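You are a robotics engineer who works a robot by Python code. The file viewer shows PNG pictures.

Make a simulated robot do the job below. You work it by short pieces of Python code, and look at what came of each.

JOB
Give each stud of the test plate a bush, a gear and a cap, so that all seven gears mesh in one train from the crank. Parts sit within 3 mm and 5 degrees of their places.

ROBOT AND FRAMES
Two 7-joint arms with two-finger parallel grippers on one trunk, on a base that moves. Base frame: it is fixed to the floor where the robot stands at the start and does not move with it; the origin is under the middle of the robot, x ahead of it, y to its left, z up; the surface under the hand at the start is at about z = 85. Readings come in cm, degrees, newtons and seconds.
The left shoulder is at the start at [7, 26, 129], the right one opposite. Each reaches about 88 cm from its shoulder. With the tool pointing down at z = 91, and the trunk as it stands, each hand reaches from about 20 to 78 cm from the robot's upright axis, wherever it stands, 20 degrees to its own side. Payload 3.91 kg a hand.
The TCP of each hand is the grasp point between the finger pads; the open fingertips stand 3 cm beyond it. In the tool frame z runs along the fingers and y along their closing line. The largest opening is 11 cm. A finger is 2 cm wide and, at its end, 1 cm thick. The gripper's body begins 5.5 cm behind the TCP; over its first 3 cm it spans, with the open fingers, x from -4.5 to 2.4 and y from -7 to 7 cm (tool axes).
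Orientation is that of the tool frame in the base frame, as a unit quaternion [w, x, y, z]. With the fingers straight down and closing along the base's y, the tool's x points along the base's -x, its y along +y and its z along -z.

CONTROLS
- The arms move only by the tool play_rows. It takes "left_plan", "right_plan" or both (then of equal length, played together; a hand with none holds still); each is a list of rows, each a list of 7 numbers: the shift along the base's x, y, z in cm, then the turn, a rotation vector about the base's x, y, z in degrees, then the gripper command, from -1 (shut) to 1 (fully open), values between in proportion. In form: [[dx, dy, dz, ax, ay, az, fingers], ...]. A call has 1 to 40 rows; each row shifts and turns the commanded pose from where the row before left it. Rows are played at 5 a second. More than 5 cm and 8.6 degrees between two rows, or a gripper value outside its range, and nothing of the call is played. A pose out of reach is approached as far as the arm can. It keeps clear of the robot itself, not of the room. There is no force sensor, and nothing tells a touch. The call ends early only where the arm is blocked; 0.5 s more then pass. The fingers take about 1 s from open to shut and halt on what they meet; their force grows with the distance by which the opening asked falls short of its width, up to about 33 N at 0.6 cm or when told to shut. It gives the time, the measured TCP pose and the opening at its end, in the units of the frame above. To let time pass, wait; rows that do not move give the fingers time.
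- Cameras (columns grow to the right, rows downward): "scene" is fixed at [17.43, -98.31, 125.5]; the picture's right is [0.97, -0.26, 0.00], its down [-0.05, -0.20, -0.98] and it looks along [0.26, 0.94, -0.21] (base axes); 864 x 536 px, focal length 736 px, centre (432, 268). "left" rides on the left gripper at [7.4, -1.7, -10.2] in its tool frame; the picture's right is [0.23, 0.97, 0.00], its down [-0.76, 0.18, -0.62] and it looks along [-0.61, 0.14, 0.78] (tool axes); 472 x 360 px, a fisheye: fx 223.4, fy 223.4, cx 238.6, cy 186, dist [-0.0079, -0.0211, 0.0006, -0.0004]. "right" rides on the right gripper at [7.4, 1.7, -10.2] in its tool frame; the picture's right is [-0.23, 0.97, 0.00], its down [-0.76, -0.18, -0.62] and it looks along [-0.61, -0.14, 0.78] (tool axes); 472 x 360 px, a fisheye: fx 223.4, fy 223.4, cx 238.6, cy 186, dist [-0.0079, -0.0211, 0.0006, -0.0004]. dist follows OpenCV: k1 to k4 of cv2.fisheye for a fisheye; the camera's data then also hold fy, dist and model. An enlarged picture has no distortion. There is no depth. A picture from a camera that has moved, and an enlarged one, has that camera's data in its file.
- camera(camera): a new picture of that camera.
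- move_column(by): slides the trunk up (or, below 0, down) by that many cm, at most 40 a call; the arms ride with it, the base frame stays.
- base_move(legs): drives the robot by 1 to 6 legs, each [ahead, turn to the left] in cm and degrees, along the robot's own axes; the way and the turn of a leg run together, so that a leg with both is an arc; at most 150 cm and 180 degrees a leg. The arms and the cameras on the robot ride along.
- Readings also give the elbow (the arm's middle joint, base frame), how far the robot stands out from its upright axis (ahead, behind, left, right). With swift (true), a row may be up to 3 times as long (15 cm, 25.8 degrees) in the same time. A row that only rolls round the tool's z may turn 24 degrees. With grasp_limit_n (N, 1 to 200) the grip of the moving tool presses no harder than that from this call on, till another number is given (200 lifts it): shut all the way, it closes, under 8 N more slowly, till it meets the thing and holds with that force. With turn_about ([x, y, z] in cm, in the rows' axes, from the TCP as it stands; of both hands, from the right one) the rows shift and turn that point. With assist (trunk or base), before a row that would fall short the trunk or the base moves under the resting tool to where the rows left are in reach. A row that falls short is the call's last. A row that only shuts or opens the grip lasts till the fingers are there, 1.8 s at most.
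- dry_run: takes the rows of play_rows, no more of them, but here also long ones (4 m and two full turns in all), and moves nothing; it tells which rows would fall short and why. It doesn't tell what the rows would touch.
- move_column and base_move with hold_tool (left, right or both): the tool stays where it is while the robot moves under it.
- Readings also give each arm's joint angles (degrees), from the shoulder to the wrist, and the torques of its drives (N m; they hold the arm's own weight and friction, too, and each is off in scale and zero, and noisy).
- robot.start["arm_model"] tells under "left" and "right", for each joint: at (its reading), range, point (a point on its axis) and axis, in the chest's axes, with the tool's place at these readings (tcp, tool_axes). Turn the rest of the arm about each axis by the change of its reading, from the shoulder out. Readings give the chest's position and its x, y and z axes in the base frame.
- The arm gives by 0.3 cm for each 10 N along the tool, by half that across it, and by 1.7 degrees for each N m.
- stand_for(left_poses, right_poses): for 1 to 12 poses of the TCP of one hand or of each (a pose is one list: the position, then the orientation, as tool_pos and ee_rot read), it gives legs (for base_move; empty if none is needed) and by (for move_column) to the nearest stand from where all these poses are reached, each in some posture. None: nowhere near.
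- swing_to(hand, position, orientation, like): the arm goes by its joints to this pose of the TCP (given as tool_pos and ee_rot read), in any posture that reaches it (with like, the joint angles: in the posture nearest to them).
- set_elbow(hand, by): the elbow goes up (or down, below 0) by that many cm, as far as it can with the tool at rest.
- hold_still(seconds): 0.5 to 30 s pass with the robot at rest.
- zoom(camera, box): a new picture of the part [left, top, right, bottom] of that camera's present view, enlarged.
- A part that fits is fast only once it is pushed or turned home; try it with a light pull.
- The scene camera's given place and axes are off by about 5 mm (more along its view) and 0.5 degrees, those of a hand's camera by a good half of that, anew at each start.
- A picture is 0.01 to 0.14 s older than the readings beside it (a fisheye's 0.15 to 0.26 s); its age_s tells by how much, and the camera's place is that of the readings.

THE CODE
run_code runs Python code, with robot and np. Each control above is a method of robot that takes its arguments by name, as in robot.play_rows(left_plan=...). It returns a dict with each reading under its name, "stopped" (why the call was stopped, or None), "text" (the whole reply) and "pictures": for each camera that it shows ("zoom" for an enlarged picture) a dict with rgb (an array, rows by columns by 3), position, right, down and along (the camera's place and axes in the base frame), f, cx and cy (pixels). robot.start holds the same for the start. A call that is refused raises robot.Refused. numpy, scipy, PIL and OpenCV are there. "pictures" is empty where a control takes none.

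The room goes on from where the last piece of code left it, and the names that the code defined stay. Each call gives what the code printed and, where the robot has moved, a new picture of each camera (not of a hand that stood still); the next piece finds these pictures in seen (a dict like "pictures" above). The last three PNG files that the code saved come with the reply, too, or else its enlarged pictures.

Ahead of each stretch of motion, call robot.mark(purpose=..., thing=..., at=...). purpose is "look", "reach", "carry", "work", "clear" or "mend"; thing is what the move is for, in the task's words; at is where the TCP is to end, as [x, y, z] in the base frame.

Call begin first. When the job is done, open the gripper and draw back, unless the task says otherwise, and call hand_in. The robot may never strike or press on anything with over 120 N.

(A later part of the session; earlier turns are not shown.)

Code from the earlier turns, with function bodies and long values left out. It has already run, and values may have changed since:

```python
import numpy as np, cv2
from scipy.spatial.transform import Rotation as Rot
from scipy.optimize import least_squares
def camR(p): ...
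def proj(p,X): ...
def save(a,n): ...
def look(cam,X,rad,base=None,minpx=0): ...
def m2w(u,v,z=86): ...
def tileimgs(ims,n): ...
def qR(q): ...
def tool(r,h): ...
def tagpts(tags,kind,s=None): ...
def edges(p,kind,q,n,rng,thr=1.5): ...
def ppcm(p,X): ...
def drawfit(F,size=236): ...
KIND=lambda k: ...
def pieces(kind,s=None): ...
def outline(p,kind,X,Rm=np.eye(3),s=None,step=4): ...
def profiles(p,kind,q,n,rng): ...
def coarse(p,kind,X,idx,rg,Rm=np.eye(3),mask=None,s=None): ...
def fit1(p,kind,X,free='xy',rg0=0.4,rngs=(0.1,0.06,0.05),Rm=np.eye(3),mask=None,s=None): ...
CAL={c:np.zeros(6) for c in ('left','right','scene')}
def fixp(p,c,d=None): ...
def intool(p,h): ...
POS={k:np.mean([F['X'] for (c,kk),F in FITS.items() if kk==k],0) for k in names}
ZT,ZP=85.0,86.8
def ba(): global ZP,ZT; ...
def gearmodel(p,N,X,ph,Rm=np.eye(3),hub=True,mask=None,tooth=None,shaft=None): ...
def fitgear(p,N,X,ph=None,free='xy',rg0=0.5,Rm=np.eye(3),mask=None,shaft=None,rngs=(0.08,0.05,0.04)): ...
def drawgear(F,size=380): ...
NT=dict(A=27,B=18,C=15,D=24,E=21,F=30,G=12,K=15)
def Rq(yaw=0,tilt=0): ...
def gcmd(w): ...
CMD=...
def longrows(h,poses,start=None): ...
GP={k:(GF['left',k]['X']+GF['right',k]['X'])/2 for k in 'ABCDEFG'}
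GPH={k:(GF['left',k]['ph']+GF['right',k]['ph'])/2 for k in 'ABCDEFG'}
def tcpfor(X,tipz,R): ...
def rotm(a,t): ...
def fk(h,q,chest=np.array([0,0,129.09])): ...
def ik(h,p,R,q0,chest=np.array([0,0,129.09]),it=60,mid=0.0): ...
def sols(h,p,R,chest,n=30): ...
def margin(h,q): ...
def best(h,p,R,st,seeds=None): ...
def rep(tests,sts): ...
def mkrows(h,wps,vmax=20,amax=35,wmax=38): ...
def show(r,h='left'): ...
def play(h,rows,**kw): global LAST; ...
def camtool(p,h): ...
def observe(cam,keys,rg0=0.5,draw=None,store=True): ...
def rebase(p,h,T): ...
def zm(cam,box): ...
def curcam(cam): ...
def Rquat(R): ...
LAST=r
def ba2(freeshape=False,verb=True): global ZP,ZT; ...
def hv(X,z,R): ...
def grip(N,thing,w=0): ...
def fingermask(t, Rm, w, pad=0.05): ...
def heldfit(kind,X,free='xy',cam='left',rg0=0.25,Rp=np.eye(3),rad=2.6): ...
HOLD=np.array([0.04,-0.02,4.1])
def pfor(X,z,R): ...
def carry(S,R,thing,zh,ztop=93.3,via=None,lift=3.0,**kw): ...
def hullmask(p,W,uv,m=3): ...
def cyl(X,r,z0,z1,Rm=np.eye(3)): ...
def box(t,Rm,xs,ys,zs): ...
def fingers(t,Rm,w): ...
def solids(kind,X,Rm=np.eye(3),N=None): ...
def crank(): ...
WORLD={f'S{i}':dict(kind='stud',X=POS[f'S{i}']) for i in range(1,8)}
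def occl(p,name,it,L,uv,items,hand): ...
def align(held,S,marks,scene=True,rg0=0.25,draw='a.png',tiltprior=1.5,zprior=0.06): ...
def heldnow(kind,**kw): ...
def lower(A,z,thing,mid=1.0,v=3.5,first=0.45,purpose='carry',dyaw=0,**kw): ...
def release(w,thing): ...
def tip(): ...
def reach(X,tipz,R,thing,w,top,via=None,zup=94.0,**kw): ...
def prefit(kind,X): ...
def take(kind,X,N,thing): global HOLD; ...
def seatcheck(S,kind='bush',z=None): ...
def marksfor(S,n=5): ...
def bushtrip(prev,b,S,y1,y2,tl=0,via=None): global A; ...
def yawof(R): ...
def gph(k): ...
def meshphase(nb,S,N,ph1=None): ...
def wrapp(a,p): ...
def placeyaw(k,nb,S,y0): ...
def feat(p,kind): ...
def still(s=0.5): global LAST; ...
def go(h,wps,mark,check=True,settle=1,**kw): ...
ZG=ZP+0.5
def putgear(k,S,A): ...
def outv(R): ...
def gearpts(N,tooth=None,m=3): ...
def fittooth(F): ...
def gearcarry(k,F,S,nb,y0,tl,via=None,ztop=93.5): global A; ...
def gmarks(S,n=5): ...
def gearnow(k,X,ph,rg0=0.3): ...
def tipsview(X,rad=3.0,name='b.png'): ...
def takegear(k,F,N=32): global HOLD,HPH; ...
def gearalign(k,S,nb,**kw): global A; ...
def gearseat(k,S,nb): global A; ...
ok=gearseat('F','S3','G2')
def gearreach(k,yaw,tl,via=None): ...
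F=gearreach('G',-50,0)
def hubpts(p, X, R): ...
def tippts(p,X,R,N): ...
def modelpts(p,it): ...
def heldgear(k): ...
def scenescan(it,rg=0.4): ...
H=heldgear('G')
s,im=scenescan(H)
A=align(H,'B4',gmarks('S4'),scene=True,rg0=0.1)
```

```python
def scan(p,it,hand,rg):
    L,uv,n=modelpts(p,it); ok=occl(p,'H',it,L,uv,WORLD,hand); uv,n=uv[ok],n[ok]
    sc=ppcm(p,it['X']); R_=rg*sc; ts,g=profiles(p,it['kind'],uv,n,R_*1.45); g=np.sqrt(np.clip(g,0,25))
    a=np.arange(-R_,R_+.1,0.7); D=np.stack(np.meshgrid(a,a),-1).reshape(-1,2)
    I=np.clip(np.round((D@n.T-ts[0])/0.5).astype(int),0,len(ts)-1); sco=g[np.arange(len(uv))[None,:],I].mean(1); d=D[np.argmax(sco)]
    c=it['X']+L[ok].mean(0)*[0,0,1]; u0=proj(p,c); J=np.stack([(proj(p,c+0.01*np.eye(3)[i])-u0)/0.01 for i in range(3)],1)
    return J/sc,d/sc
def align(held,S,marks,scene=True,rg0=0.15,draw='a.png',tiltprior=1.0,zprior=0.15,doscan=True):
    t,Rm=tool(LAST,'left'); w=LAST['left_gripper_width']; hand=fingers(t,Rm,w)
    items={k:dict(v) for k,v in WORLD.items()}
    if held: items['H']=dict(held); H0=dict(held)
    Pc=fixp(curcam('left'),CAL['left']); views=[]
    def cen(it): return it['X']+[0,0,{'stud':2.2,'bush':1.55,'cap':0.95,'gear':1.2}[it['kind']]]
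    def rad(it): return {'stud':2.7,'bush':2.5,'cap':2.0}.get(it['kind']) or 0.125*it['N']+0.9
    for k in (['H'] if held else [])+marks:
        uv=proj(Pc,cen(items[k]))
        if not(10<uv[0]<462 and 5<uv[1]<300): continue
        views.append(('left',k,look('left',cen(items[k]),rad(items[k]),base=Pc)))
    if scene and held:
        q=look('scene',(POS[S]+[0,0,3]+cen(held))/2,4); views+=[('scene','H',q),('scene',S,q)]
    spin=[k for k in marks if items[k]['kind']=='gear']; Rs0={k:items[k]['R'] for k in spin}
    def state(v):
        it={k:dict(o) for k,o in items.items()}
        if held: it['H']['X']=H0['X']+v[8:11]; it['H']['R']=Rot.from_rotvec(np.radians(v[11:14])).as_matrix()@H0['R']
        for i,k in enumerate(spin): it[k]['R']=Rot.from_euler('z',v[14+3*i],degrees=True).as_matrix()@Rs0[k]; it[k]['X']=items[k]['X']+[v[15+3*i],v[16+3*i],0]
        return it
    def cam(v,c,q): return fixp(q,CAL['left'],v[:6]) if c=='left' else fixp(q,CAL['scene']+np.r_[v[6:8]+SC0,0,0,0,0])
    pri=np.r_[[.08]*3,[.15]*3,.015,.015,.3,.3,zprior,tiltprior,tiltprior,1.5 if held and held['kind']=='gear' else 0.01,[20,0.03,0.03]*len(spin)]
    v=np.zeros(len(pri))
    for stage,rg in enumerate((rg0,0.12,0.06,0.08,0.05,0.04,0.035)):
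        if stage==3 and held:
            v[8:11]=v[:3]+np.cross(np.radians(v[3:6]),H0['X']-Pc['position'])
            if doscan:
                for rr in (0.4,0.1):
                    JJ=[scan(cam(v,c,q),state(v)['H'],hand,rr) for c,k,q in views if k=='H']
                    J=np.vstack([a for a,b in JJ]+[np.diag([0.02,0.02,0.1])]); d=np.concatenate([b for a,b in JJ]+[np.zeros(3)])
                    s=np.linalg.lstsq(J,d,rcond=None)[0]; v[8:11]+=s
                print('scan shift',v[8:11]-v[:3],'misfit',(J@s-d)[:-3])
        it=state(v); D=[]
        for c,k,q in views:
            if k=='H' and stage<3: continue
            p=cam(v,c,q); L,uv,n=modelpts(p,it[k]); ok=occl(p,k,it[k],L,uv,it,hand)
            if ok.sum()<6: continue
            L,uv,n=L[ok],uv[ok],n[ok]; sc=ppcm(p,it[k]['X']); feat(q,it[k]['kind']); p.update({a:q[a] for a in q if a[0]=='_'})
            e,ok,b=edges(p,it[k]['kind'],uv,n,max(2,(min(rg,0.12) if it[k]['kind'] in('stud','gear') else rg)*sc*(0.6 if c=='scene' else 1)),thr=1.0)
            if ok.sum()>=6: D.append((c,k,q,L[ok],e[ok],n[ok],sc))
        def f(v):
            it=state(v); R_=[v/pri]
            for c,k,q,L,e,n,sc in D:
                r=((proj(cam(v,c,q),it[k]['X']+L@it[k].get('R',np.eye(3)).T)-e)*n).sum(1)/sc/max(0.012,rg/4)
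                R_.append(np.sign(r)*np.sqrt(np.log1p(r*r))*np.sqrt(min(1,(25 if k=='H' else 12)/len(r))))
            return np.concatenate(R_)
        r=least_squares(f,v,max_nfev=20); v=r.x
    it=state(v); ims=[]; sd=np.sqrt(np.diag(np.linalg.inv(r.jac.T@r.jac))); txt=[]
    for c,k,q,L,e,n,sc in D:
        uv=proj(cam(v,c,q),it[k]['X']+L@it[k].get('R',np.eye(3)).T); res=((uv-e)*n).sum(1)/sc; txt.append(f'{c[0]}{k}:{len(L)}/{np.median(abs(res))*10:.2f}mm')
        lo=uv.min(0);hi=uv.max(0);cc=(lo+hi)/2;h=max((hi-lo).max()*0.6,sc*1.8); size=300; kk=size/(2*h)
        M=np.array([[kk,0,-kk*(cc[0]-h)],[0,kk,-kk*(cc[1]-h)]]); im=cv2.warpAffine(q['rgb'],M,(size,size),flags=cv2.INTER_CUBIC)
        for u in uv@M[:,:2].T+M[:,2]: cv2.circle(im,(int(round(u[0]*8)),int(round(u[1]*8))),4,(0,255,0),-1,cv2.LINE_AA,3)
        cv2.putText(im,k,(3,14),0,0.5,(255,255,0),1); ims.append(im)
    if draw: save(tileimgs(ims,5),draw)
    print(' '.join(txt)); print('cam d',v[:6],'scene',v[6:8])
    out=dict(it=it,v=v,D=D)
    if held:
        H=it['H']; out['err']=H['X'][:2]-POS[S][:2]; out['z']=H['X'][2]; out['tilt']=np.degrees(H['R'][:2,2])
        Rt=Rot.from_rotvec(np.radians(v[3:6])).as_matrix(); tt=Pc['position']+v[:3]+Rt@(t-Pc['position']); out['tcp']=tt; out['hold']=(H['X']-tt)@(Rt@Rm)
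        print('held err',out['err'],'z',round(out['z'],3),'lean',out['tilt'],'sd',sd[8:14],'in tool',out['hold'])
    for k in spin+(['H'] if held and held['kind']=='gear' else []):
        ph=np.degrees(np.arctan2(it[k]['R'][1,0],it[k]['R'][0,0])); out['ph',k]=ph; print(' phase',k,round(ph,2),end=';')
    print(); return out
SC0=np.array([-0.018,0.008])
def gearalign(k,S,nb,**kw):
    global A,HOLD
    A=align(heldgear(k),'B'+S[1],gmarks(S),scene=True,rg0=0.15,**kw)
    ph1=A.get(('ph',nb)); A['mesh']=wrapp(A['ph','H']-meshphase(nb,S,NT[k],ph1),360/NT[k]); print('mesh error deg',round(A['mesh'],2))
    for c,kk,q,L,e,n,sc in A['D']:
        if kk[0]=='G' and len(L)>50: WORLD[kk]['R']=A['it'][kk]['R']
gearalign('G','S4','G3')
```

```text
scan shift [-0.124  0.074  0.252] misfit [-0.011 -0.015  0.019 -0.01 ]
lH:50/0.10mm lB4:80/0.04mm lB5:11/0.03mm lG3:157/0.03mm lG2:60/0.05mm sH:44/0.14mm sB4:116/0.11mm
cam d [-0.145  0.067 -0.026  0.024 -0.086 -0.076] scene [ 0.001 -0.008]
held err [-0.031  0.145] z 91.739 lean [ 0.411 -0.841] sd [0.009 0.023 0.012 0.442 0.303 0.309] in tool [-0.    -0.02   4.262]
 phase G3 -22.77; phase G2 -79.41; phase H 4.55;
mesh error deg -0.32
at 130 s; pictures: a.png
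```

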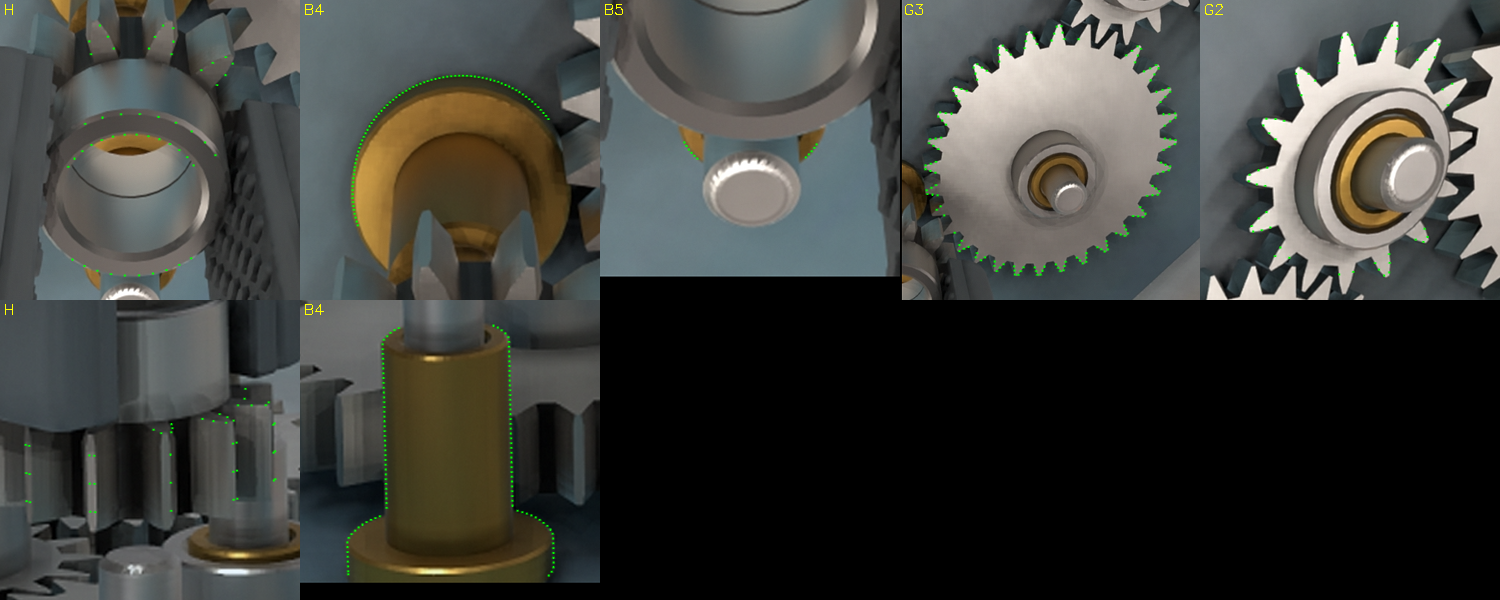

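```python
HOLD=A['hold'].copy()
ok=gearseat('G','S4','G3'); print(ok)
```

```text
t=131.7 stopped=None pos=[33.72 16.41 93.31] d=[ 0.05   0.055 -0.015] drot=[-0.2  -0.15 -0.2 ] w=2.19 q=[79.6, 20.4, -118.1, 125.3, -68.7, -26.2, 139.3] chest=[0.07, -0.03, 136.11]
scan shift [ 0.021 -0.051 -0.022] misfit [-0.008 -0.011  0.014 -0.008]
lH:50/0.06mm lB4:60/0.09mm lB5:90/0.05mm lG3:140/0.03mm lG2:58/0.04mm sH:51/0.15mm sB4:110/0.08mm
cam d [ 0.021  0.    -0.11   0.005 -0.106 -0.163] scene [ 0.004 -0.02 ]
held err [ 0.003 -0.02 ] z 88.954 lean [ 0.684 -0.519] sd [0.009 0.017 0.009 0.34  0.242 0.275] in tool [-0.004 -0.032  4.256]
 phase G3 -22.72; phase G2 -79.35; phase H 4.81;
mesh error deg 0.05
t=133.2 stopped=None pos=[33.73 16.36 91.33] d=[ 0.065 -0.008 -0.048] drot=[-0.1  -0.21 -0.2 ] w=2.19 q=[77.0, 20.5, -118.5, 122.4, -67.4, -27.8, 136.2] chest=[0.02, -0.05, 136.12]
scan shift [-0.014 -0.055 -0.008] misfit [ 0.  0. -0.  0.]
lH:24/0.05mm lB4:16/0.04mm lB5:116/0.08mm lG3:128/0.03mm lG2:55/0.04mm sH:45/0.16mm sB4:46/0.05mm
cam d [ 0.019  0.081  0.016 -0.143 -0.04  -0.237] scene [ 0.004 -0.011]
held err [ 0.025 -0.065] z 87.061 lean [-0.557  0.905] sd [0.01  0.021 0.009 0.428 0.246 0.323] in tool [-0.055 -0.031  4.301]
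 phase G3 -22.79; phase G2 -79.42; phase H 3.95;
mesh error deg -0.96
above seat -0.025500223705108738
True
at 133 s; pictures: scene, left, a.png, b.png
```

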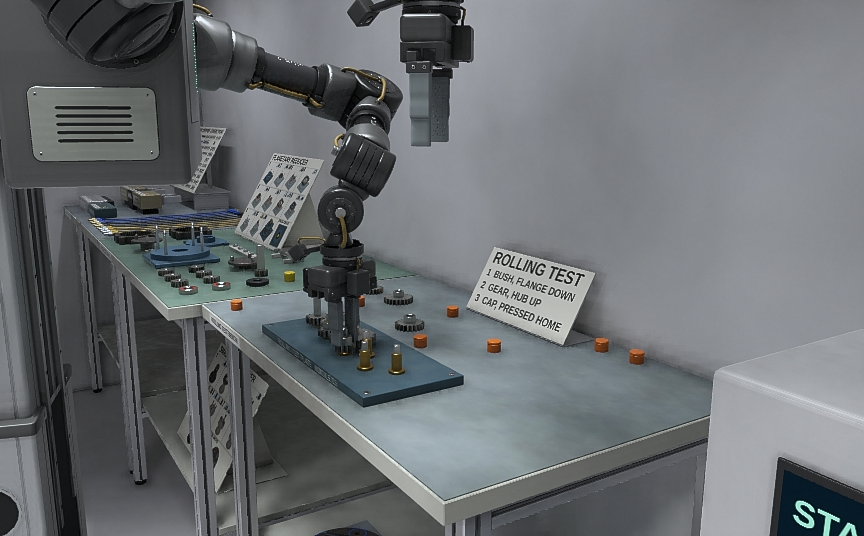

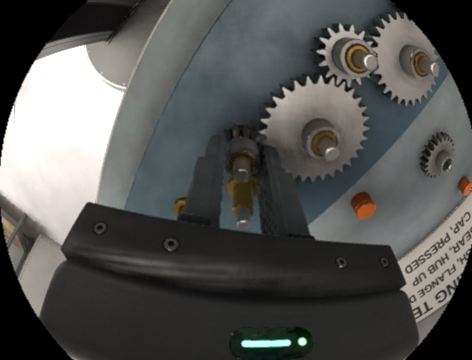

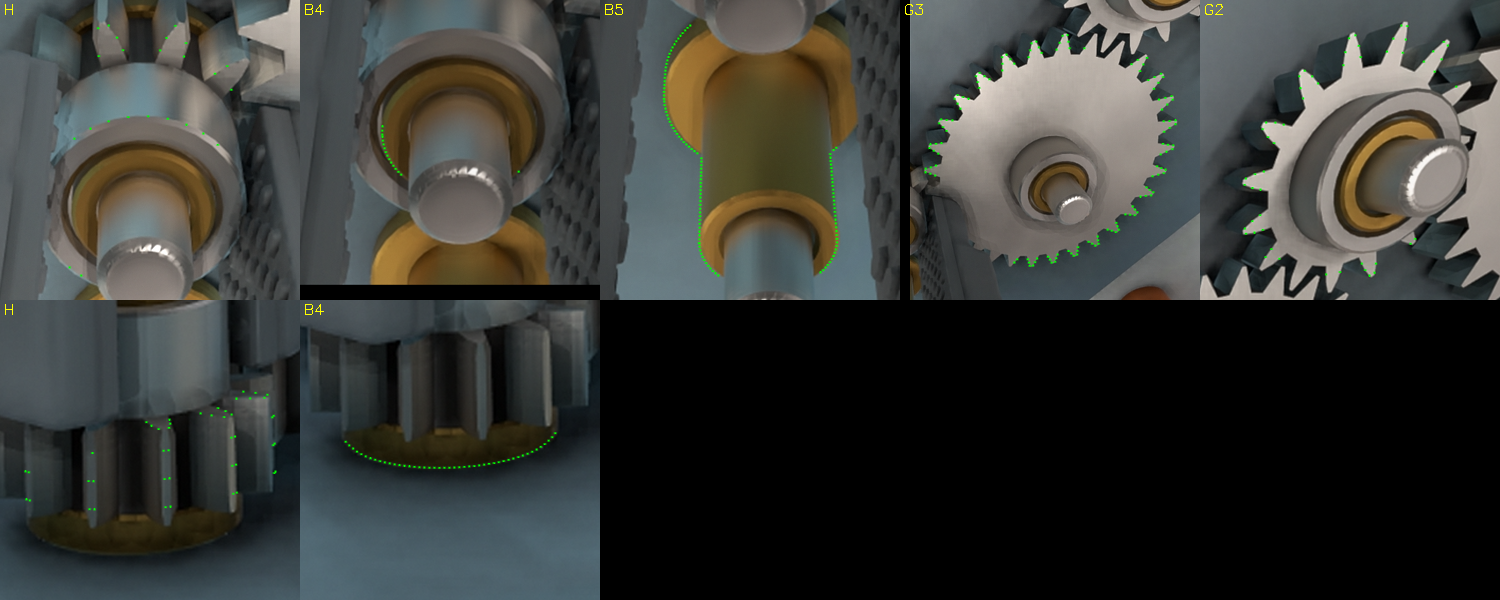

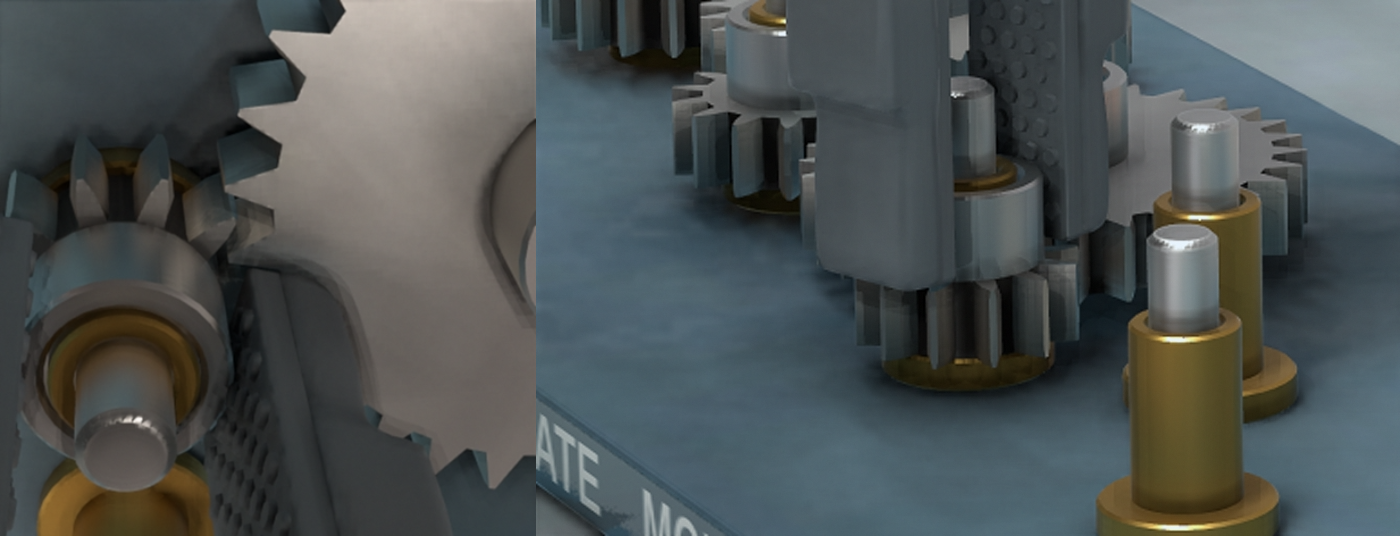

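```python
release(3.8,'gear'); putgear('G','S4',A)
F=gearreach('E',-30,0)
if F: gearcarry('E',F,'S5','G4',-52,0)
```

```text
t=133.8 stopped=None pos=[33.81 16.39 91.39] d=[0.145 0.022 0.012] drot=[ 0.   -0.26 -0.35] w=3.8 q=[76.9, 20.5, -118.6, 122.3, -67.4, -27.8, 136.2] chest=[0.07, -0.04, 136.11]
t=137.1 stopped=None pos=[48.79 32.93 89.47] d=[0.186 0.055 0.044] drot=[-0.03 -0.11 -0.49] w=3.91 q=[79.4, 40.2, -116.9, 92.6, -56.4, -9.5, 111.1] chest=[0.07, -0.03, 136.14]
gear in tool [ 0.138 -0.116  4.381] moved [0.017 0.023 0.083] phase 9.39 was 9.49 res 0.1 80
t=137.9 stopped=None pos=[48.8  32.92 89.47] d=[0.196 0.045 0.044] drot=[-0.03 -0.11  0.09] w=2.24 q=[79.4, 40.2, -116.8, 92.6, -56.5, -9.6, 111.6] chest=[0.07, -0.02, 136.14]
gear in tool [ 0.146 -0.021  4.393] moved [ 0.051  0.075 -0.013] phase 9.54 was 9.39 res 0.08 78
yaw -50.73507293118412
t=140.8 stopped=None pos=[37.21 13.81 95.85] d=[ 0.134  0.099 -0.093] drot=[-0.05 -0.1   0.06] w=2.24 q=[84.1, 17.5, -114.2, 121.8, -70.3, -18.3, 141.6] chest=[0.03, 0.04, 135.65]
scan shift [ 0.01  -0.166 -0.071] misfit [ 0.026  0.042 -0.048  0.025]
lH:112/0.03mm lG4:43/0.05mm lB6:119/0.05mm lG3:158/0.04mm sH:131/0.06mm sB5:76/0.06mm
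cam d [-0.093 -0.011 -0.006 -0.102  0.028 -0.012] scene [0.007 0.   ]
held err [0.042 0.049] z 91.407 lean [-0.107  0.056] sd [0.008 0.015 0.01  0.162 0.106 0.122] in tool [ 0.139 -0.025  4.442]
 phase G4 4.53; phase G3 -22.56; phase G2 -79.42; phase H -8.84;
mesh error deg 2.78
at 141 s; pictures: scene, left, c.png, a.png
```

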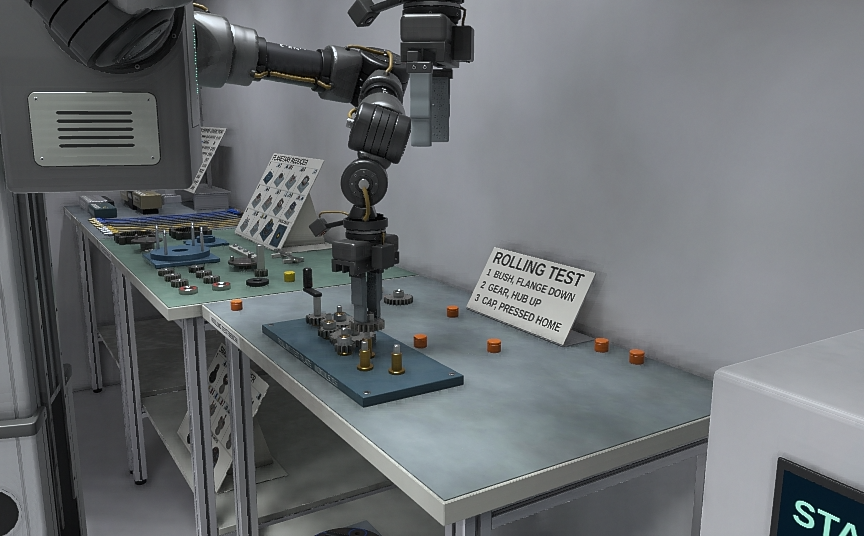

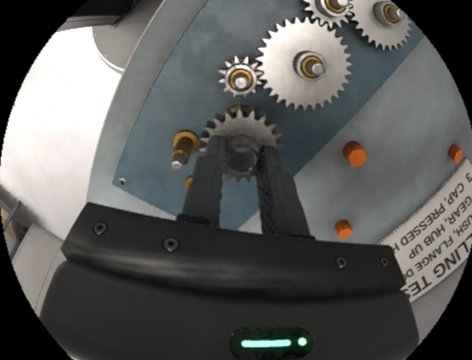

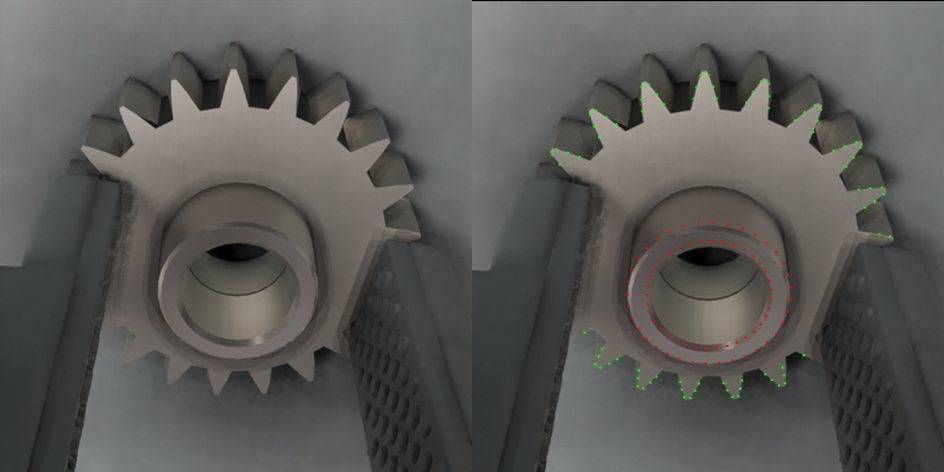

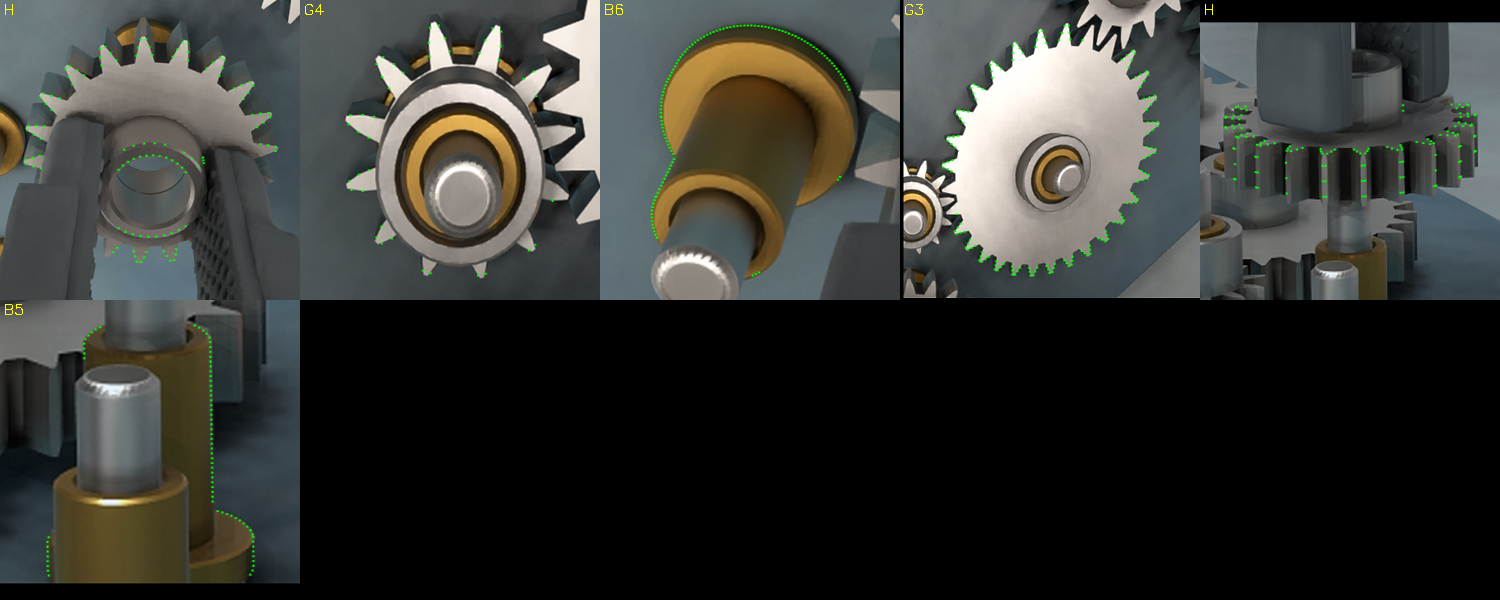

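```python
u45=(POS['S5']-POS['S4'])[:2]/4.125
print('G4 offset toward S5',(A['it']['G4']['X']-POS['S4'])[:2]@u45)
HOLD=A['hold'].copy(); HPH=A['ph','H']-yawof(tool(LAST,'left')[1])
A['err']=A['err']-0.06*u45
ok=gearseat('E','S5','G4'); print(ok)
```

```text
G4 offset toward S5 0.02263085394716914
t=142.6 stopped=None pos=[37.17 13.67 93.47] d=[ 0.09   0.056 -0.067] drot=[-0.    0.    0.13] w=2.24 q=[81.4, 17.0, -116.2, 118.3, -67.9, -20.6, 135.7] chest=[-0.03, -0.02, 135.74]
scan shift [ 0.004 -0.126 -0.138] misfit [-0.055 -0.078  0.092 -0.046]
lH:78/0.15mm lG4:38/0.04mm lB6:115/0.05mm lG3:156/0.06mm sH:83/0.19mm sB5:45/0.07mm
cam d [-0.003  0.019 -0.108 -0.149 -0.006  0.017] scene [0.022 0.004]
held err [ 0.121 -0.194] z 88.83 lean [ 0.355 -0.34 ] sd [0.009 0.017 0.009 0.245 0.145 0.166] in tool [ 0.019 -0.086  4.545]
 phase G4 4.57; phase G3 -22.51; phase G2 -79.42; phase H -12.73;
mesh error deg -1.08
t=144.0 stopped=None pos=[37.08 13.56 92.7 ] d=[ 0.04  -0.094  0.987] drot=[-0.   -0.26 -0.07] w=2.24 q=[80.3, 16.9, -116.4, 116.9, -67.6, -21.3, 134.4] chest=[-0.06, -0.07, 135.75]
scan shift [-0.004 -0.124  0.053] misfit [-0.016 -0.023  0.027 -0.014]
lH:90/0.14mm lG4:36/0.04mm lB6:104/0.04mm lG3:157/0.04mm sH:101/0.15mm sB5:34/0.08mm
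cam d [-0.006  0.068 -0.049 -0.038 -0.036  0.074] scene [ 0.03  -0.008]
held err [ 0.005 -0.093] z 88.316 lean [ 1.226 -1.877] sd [0.009 0.018 0.009 0.277 0.153 0.199] in tool [ 0.155 -0.055  4.341]
 phase G4 4.58; phase G3 -22.53; phase G2 -79.42; phase H -10.53;
mesh error deg 1.12
above seat 1.2293464359459847
False
at 144 s; pictures: scene, left, a.png, b.png
```

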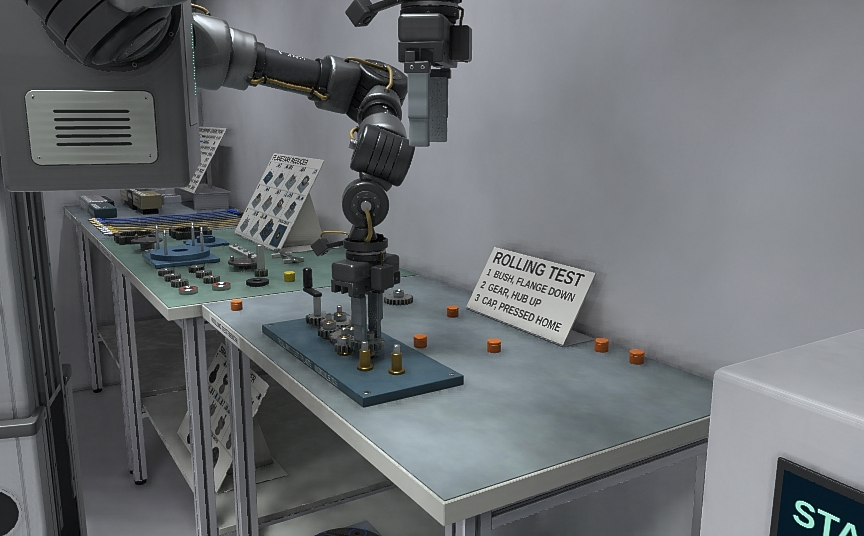

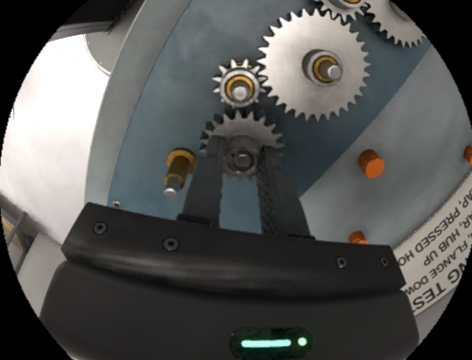

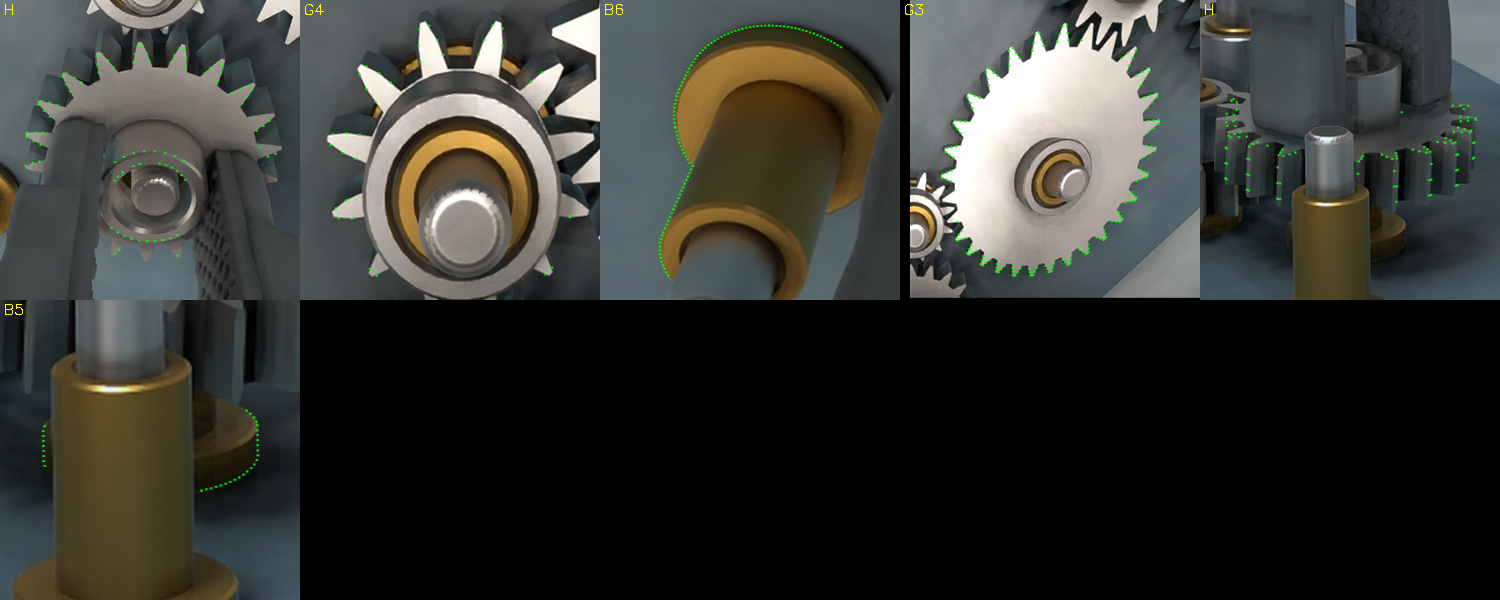

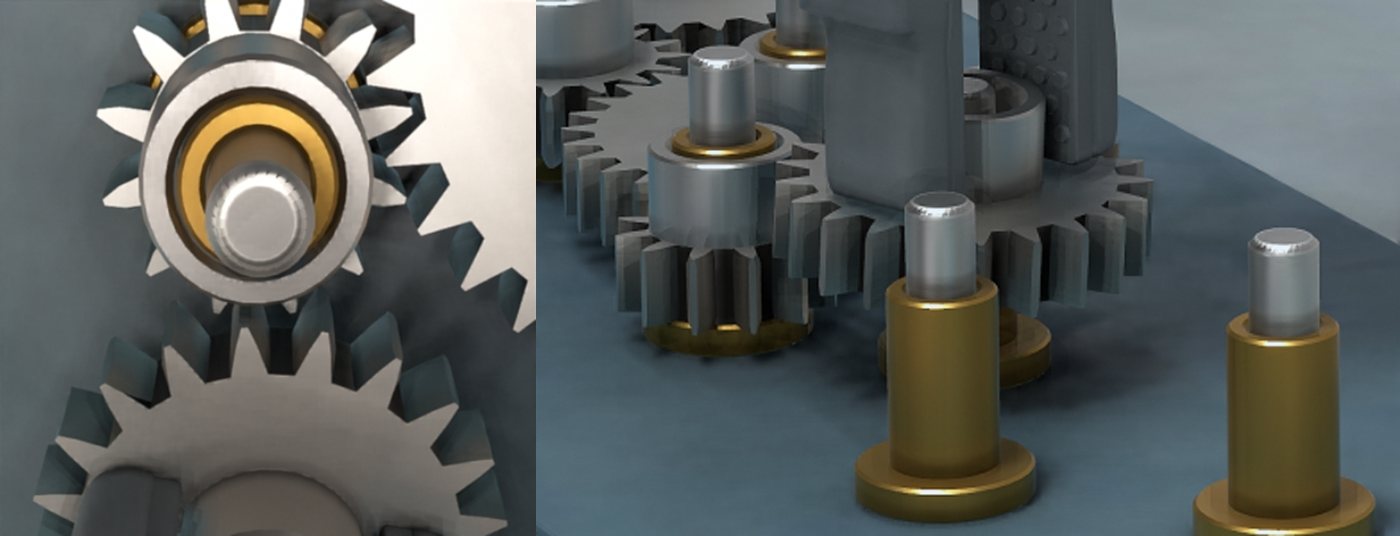

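```python
print(LAST['text'])
c=CMD['left']
r=go('left',[dict(p=c['p']+[0,0,1.45],v=3)],('mend','gear'),settle=3)
P=fixp(curcam('left'),CAL['left']); X=POS['S4']+np.r_[1.5*u45,1.7]
q=look('left',X,1.8,base=P); q2=look('left',POS['S5']+[0,0,3],3.6,base=P); qs=look('scene',POS['S5']+[-1,0,2],3.2)
save(np.hstack([cv2.resize(q['rgb'],(700,700),interpolation=cv2.INTER_CUBIC),cv2.resize(q2['rgb'],(700,700),interpolation=cv2.INTER_CUBIC)]),'b.png'); save(qs['rgb'],'c.png')
gearalign('E','S5','G4')
```

```text
time_s: 144.0
left_tool_pos: [37.08, 13.56, 92.7]
left_ee_rot: [0.002, 0.451, 0.893, 0.001]
left_gripper_width: 2.24
left_joint angles: [80.3, 16.9, -116.4, 116.9, -67.6, -21.3, 134.4]
left_joint torques: [10.84, -0.3, 0.55, -0.65, 0.82, -0.14, 0.09]
left_elbow: [43.56, 34.38, 128.33]
right_tool_pos: [38.84, -18.12, 124.94]
right_ee_rot: [0.0, 0.216, 0.976, 0.001]
right_gripper_width: 11.0
right_joint angles: [129.2, 28.6, -107.0, 132.5, -68.3, 26.9, -141.1]
right_joint torques: [16.58, -1.7, 4.65, -2.99, 0.1, 0.13, 0.08]
right_elbow: [34.55, -41.69, 157.0]
left joints allow a turn about the tool's z of: [310.0, -40.0]
trunk travel left (down, up): [-87.0, 7.0]
robot x, y, heading: [0.04, -0.09, -0.3]
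stands out: [50.2, 28.4, 41.4, 48.6]
chest position: [-0.06, -0.07, 135.75]
chest axes: [[1.0, 0.0001, 0.0017], [-0.0001, 1.0, 0.0002], [-0.0017, -0.0002, 1.0]]
t=145.3 stopped=None pos=[37.08 13.57 93.13] d=[ 0.04  -0.084 -0.033] drot=[-0.1   0.05  0.13] w=2.24 q=[80.8, 17.1, -116.0, 118.0, -68.0, -21.0, 135.3] chest=[0.12, 0.03, 135.83]
scan shift [-0.001 -0.123  0.057] misfit [-0.014 -0.02   0.024 -0.012]
lH:84/0.13mm lG4:36/0.04mm lB6:111/0.05mm lG3:157/0.04mm sH:102/0.18mm sB5:42/0.08mm
cam d [-0.023  0.083 -0.035 -0.042 -0.038  0.002] scene [0.043 0.006]
held err [-0.006 -0.139] z 88.719 lean [ 0.767 -0.868] sd [0.008 0.017 0.009 0.253 0.146 0.168] in tool [ 0.09  -0.059  4.383]
 phase G4 4.63; phase G3 -22.51; phase G2 -79.42; phase H -10.68;
mesh error deg 0.99
at 145 s; pictures: scene, left, b.png, c.png, a.png
```

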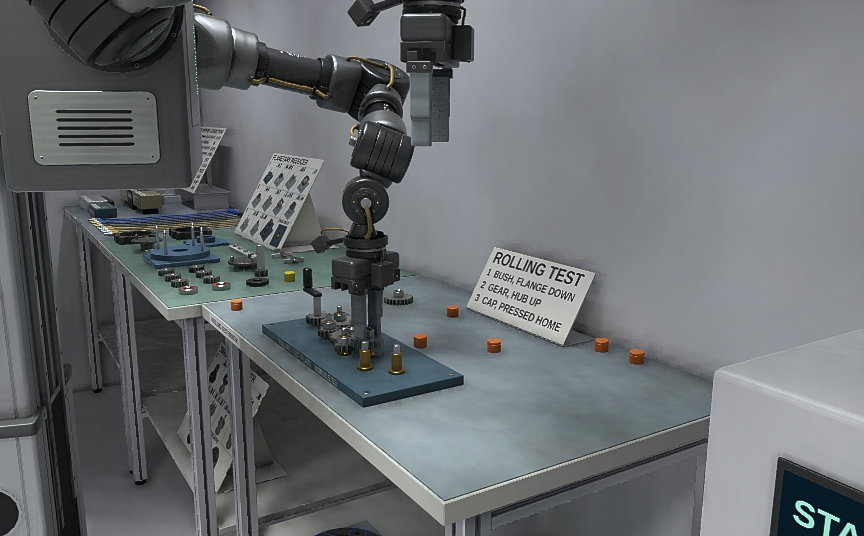

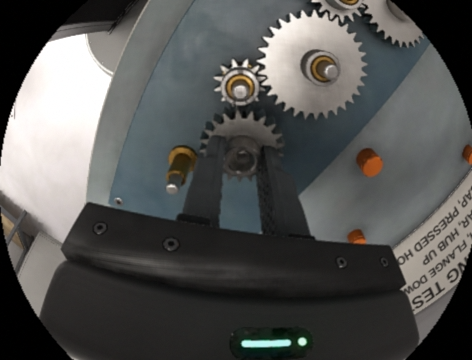

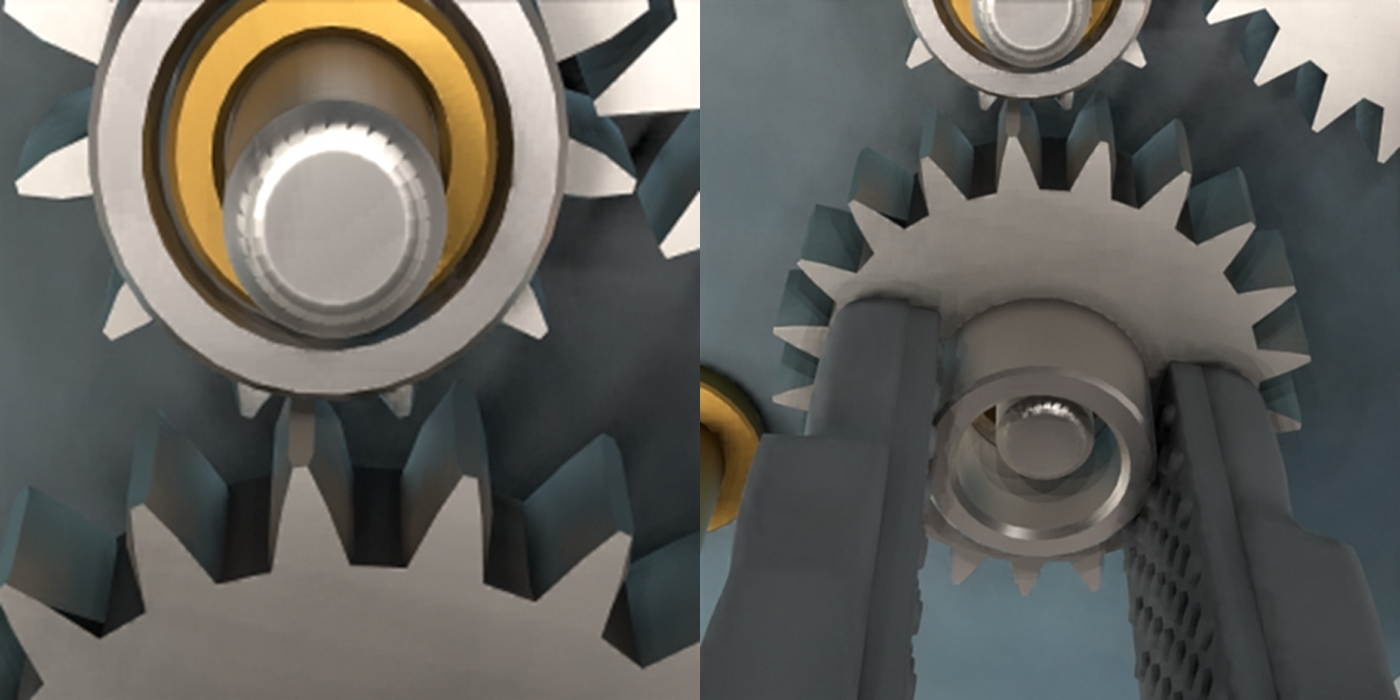

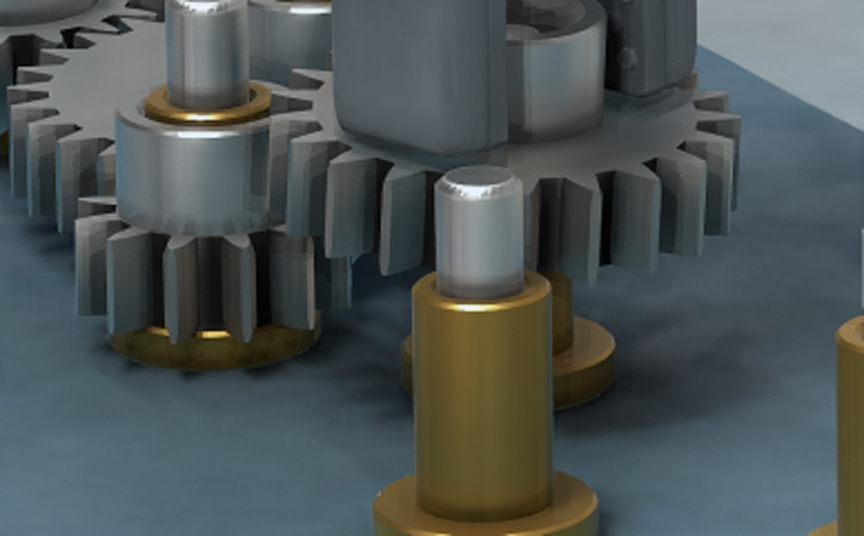

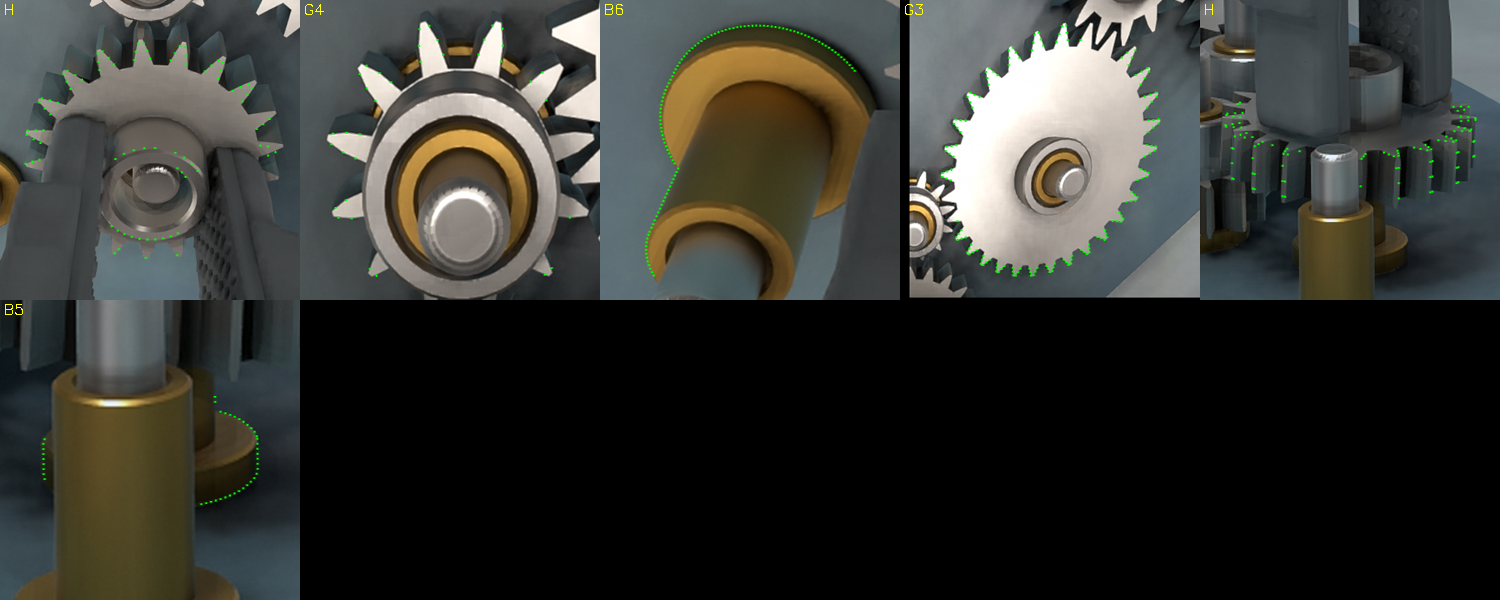

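```python
def toothfit(k,A,zs=(-0.15,0,0.15)):
    t,Rm=tool(LAST,'left'); hand=fingers(t,Rm,LAST['left_gripper_width']); H=A['it']['H']; N=NT[k]
    q=fixp(look('left',H['X']+[0,0,1.2],0.125*N+0.9,base=fixp(curcam('left'),CAL['left'])),CAL['left'],A['v'][:6])
    def mask(W,uv):
        ok=np.ones(len(uv),bool)
        for B in hand: ok&=hullmask(q,B,uv)
        return ok
    out=[]
    for dz in zs:
        F=fitgear(q,N,H['X']+[0,0,dz],ph=None,rg0=0.35,mask=mask); out.append(F)
        print(dz,F['X']-POS['S5'],wrapp(np.degrees(F['ph'])-A['ph','H'],360/N)+A['ph','H'],np.median(abs(F['res'])).round(2),len(F['res']))
    return min(out,key=lambda f:np.mean(np.minimum(abs(f['res']),1.5)))
F=toothfit('E',A); save(drawgear(F,700),'b.png')
H=dict(kind='gear',N=21,full=True,X=F['X'].copy(),R=Rot.from_euler('z',F['ph']).as_matrix())
A=align(H,'B5',gmarks('S5'),scene=True)
print(A['it']['G4']['X']-POS['S4'])
```

```text
-0.15 [ 0.164 -0.11   1.983] -8.600110768010381 0.82 54
0 [ 0.097 -0.077  2.133] -8.622755971559563 0.88 60
0.15 [ 0.052 -0.031  2.283] -8.298668965820752 0.75 61
scan shift [-0.002 -0.121 -0.179] misfit [-0.063 -0.089  0.106 -0.054]
lH:83/0.17mm lG4:36/0.04mm lB6:111/0.05mm lG3:157/0.04mm sH:90/0.18mm sB5:43/0.05mm
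cam d [-0.021  0.079 -0.04  -0.04  -0.035  0.001] scene [0.042 0.006]
held err [ 0.029 -0.101] z 88.737 lean [-0.018 -0.876] sd [0.009 0.016 0.008 0.26  0.144 0.175] in tool [ 0.103 -0.007  4.36 ]
 phase G4 4.63; phase G3 -22.51; phase G2 -79.42; phase H 7.32;
[-0.001 -0.041  0.5  ]
at 145 s; pictures: b.png, a.png
```

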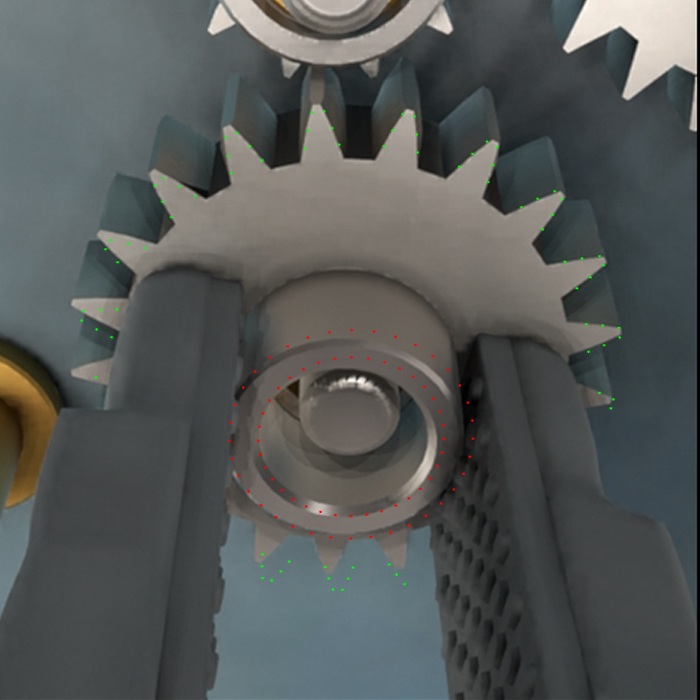

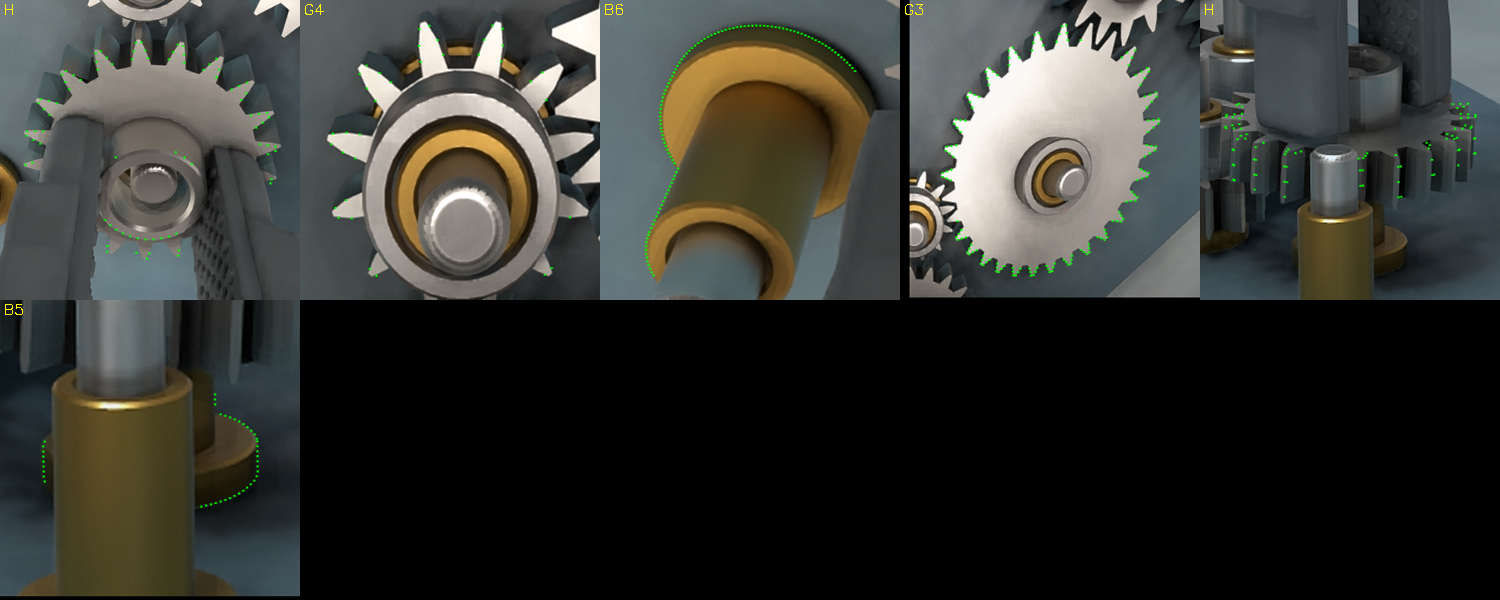

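```python
t,Rm=tool(LAST,'left'); hand=fingers(t,Rm,LAST['left_gripper_width'])
q=F['p']; mask=F['mask']; best_=[]
for a in (-4,-2,2,4,6,8,10):
    Rt=Rot.from_rotvec(np.radians(a)*Rm[:,1]).as_matrix()
    Fa=fitgear(q,21,POS['S5']+[0,0,2.13],ph=None,rg0=0.35,mask=mask,Rm=Rt)
    Fa=fitgear(q,21,Fa['X'],ph=Fa['ph'],rg0=0,mask=mask,Rm=Rt,free='xyz'); best_.append(Fa)
    print(a,Fa['X']-POS['S5'],np.degrees(Fa['ph'])-360/21,np.median(abs(Fa['res'])).round(2),len(Fa['res']))
Fa=min(best_,key=lambda f:np.mean(np.minimum(abs(f['res']),1.5))); save(drawgear(Fa,700),'b.png')
H=dict(kind='gear',N=21,full=True,X=Fa['X'].copy(),R=Fa['Rm']@Rot.from_euler('z',Fa['ph']-2*np.pi/21).as_matrix())
A=align(H,'B5',gmarks('S5'),scene=True)
```

```text
-4 [-0.037 -0.209  2.453] -11.977655909258882 0.72 50
-2 [ 0.039 -0.268  2.131] -11.743603574706356 0.68 54
2 [-0.051 -0.015  2.257] -9.521431363016179 0.76 74
4 [-0.083  0.037  2.234] -9.262802898749912 0.21 84
6 [-0.151  0.11   2.303] -9.096884410793743 0.54 85
8 [-0.14   0.194  2.222] -7.817140984263851 0.69 67
10 [-0.174  0.236  2.169] -7.779531861830256 0.81 63
scan shift [ 0.017 -0.09   0.004] misfit [-0.001 -0.002  0.002 -0.001]
lH:112/0.05mm lG4:36/0.04mm lB6:111/0.06mm lG3:158/0.04mm sH:112/0.04mm sB5:43/0.07mm
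cam d [ 0.003  0.074 -0.016  0.002  0.028 -0.037] scene [0.038 0.001]
held err [-0.077  0.041] z 88.816 lean [ 2.714 -3.651] sd [0.008 0.012 0.008 0.159 0.096 0.115] in tool [ 0.282 -0.013  4.295]
 phase G4 4.58; phase G3 -22.56; phase G2 -79.42; phase H -9.18;
at 145 s; pictures: b.png, a.png
```

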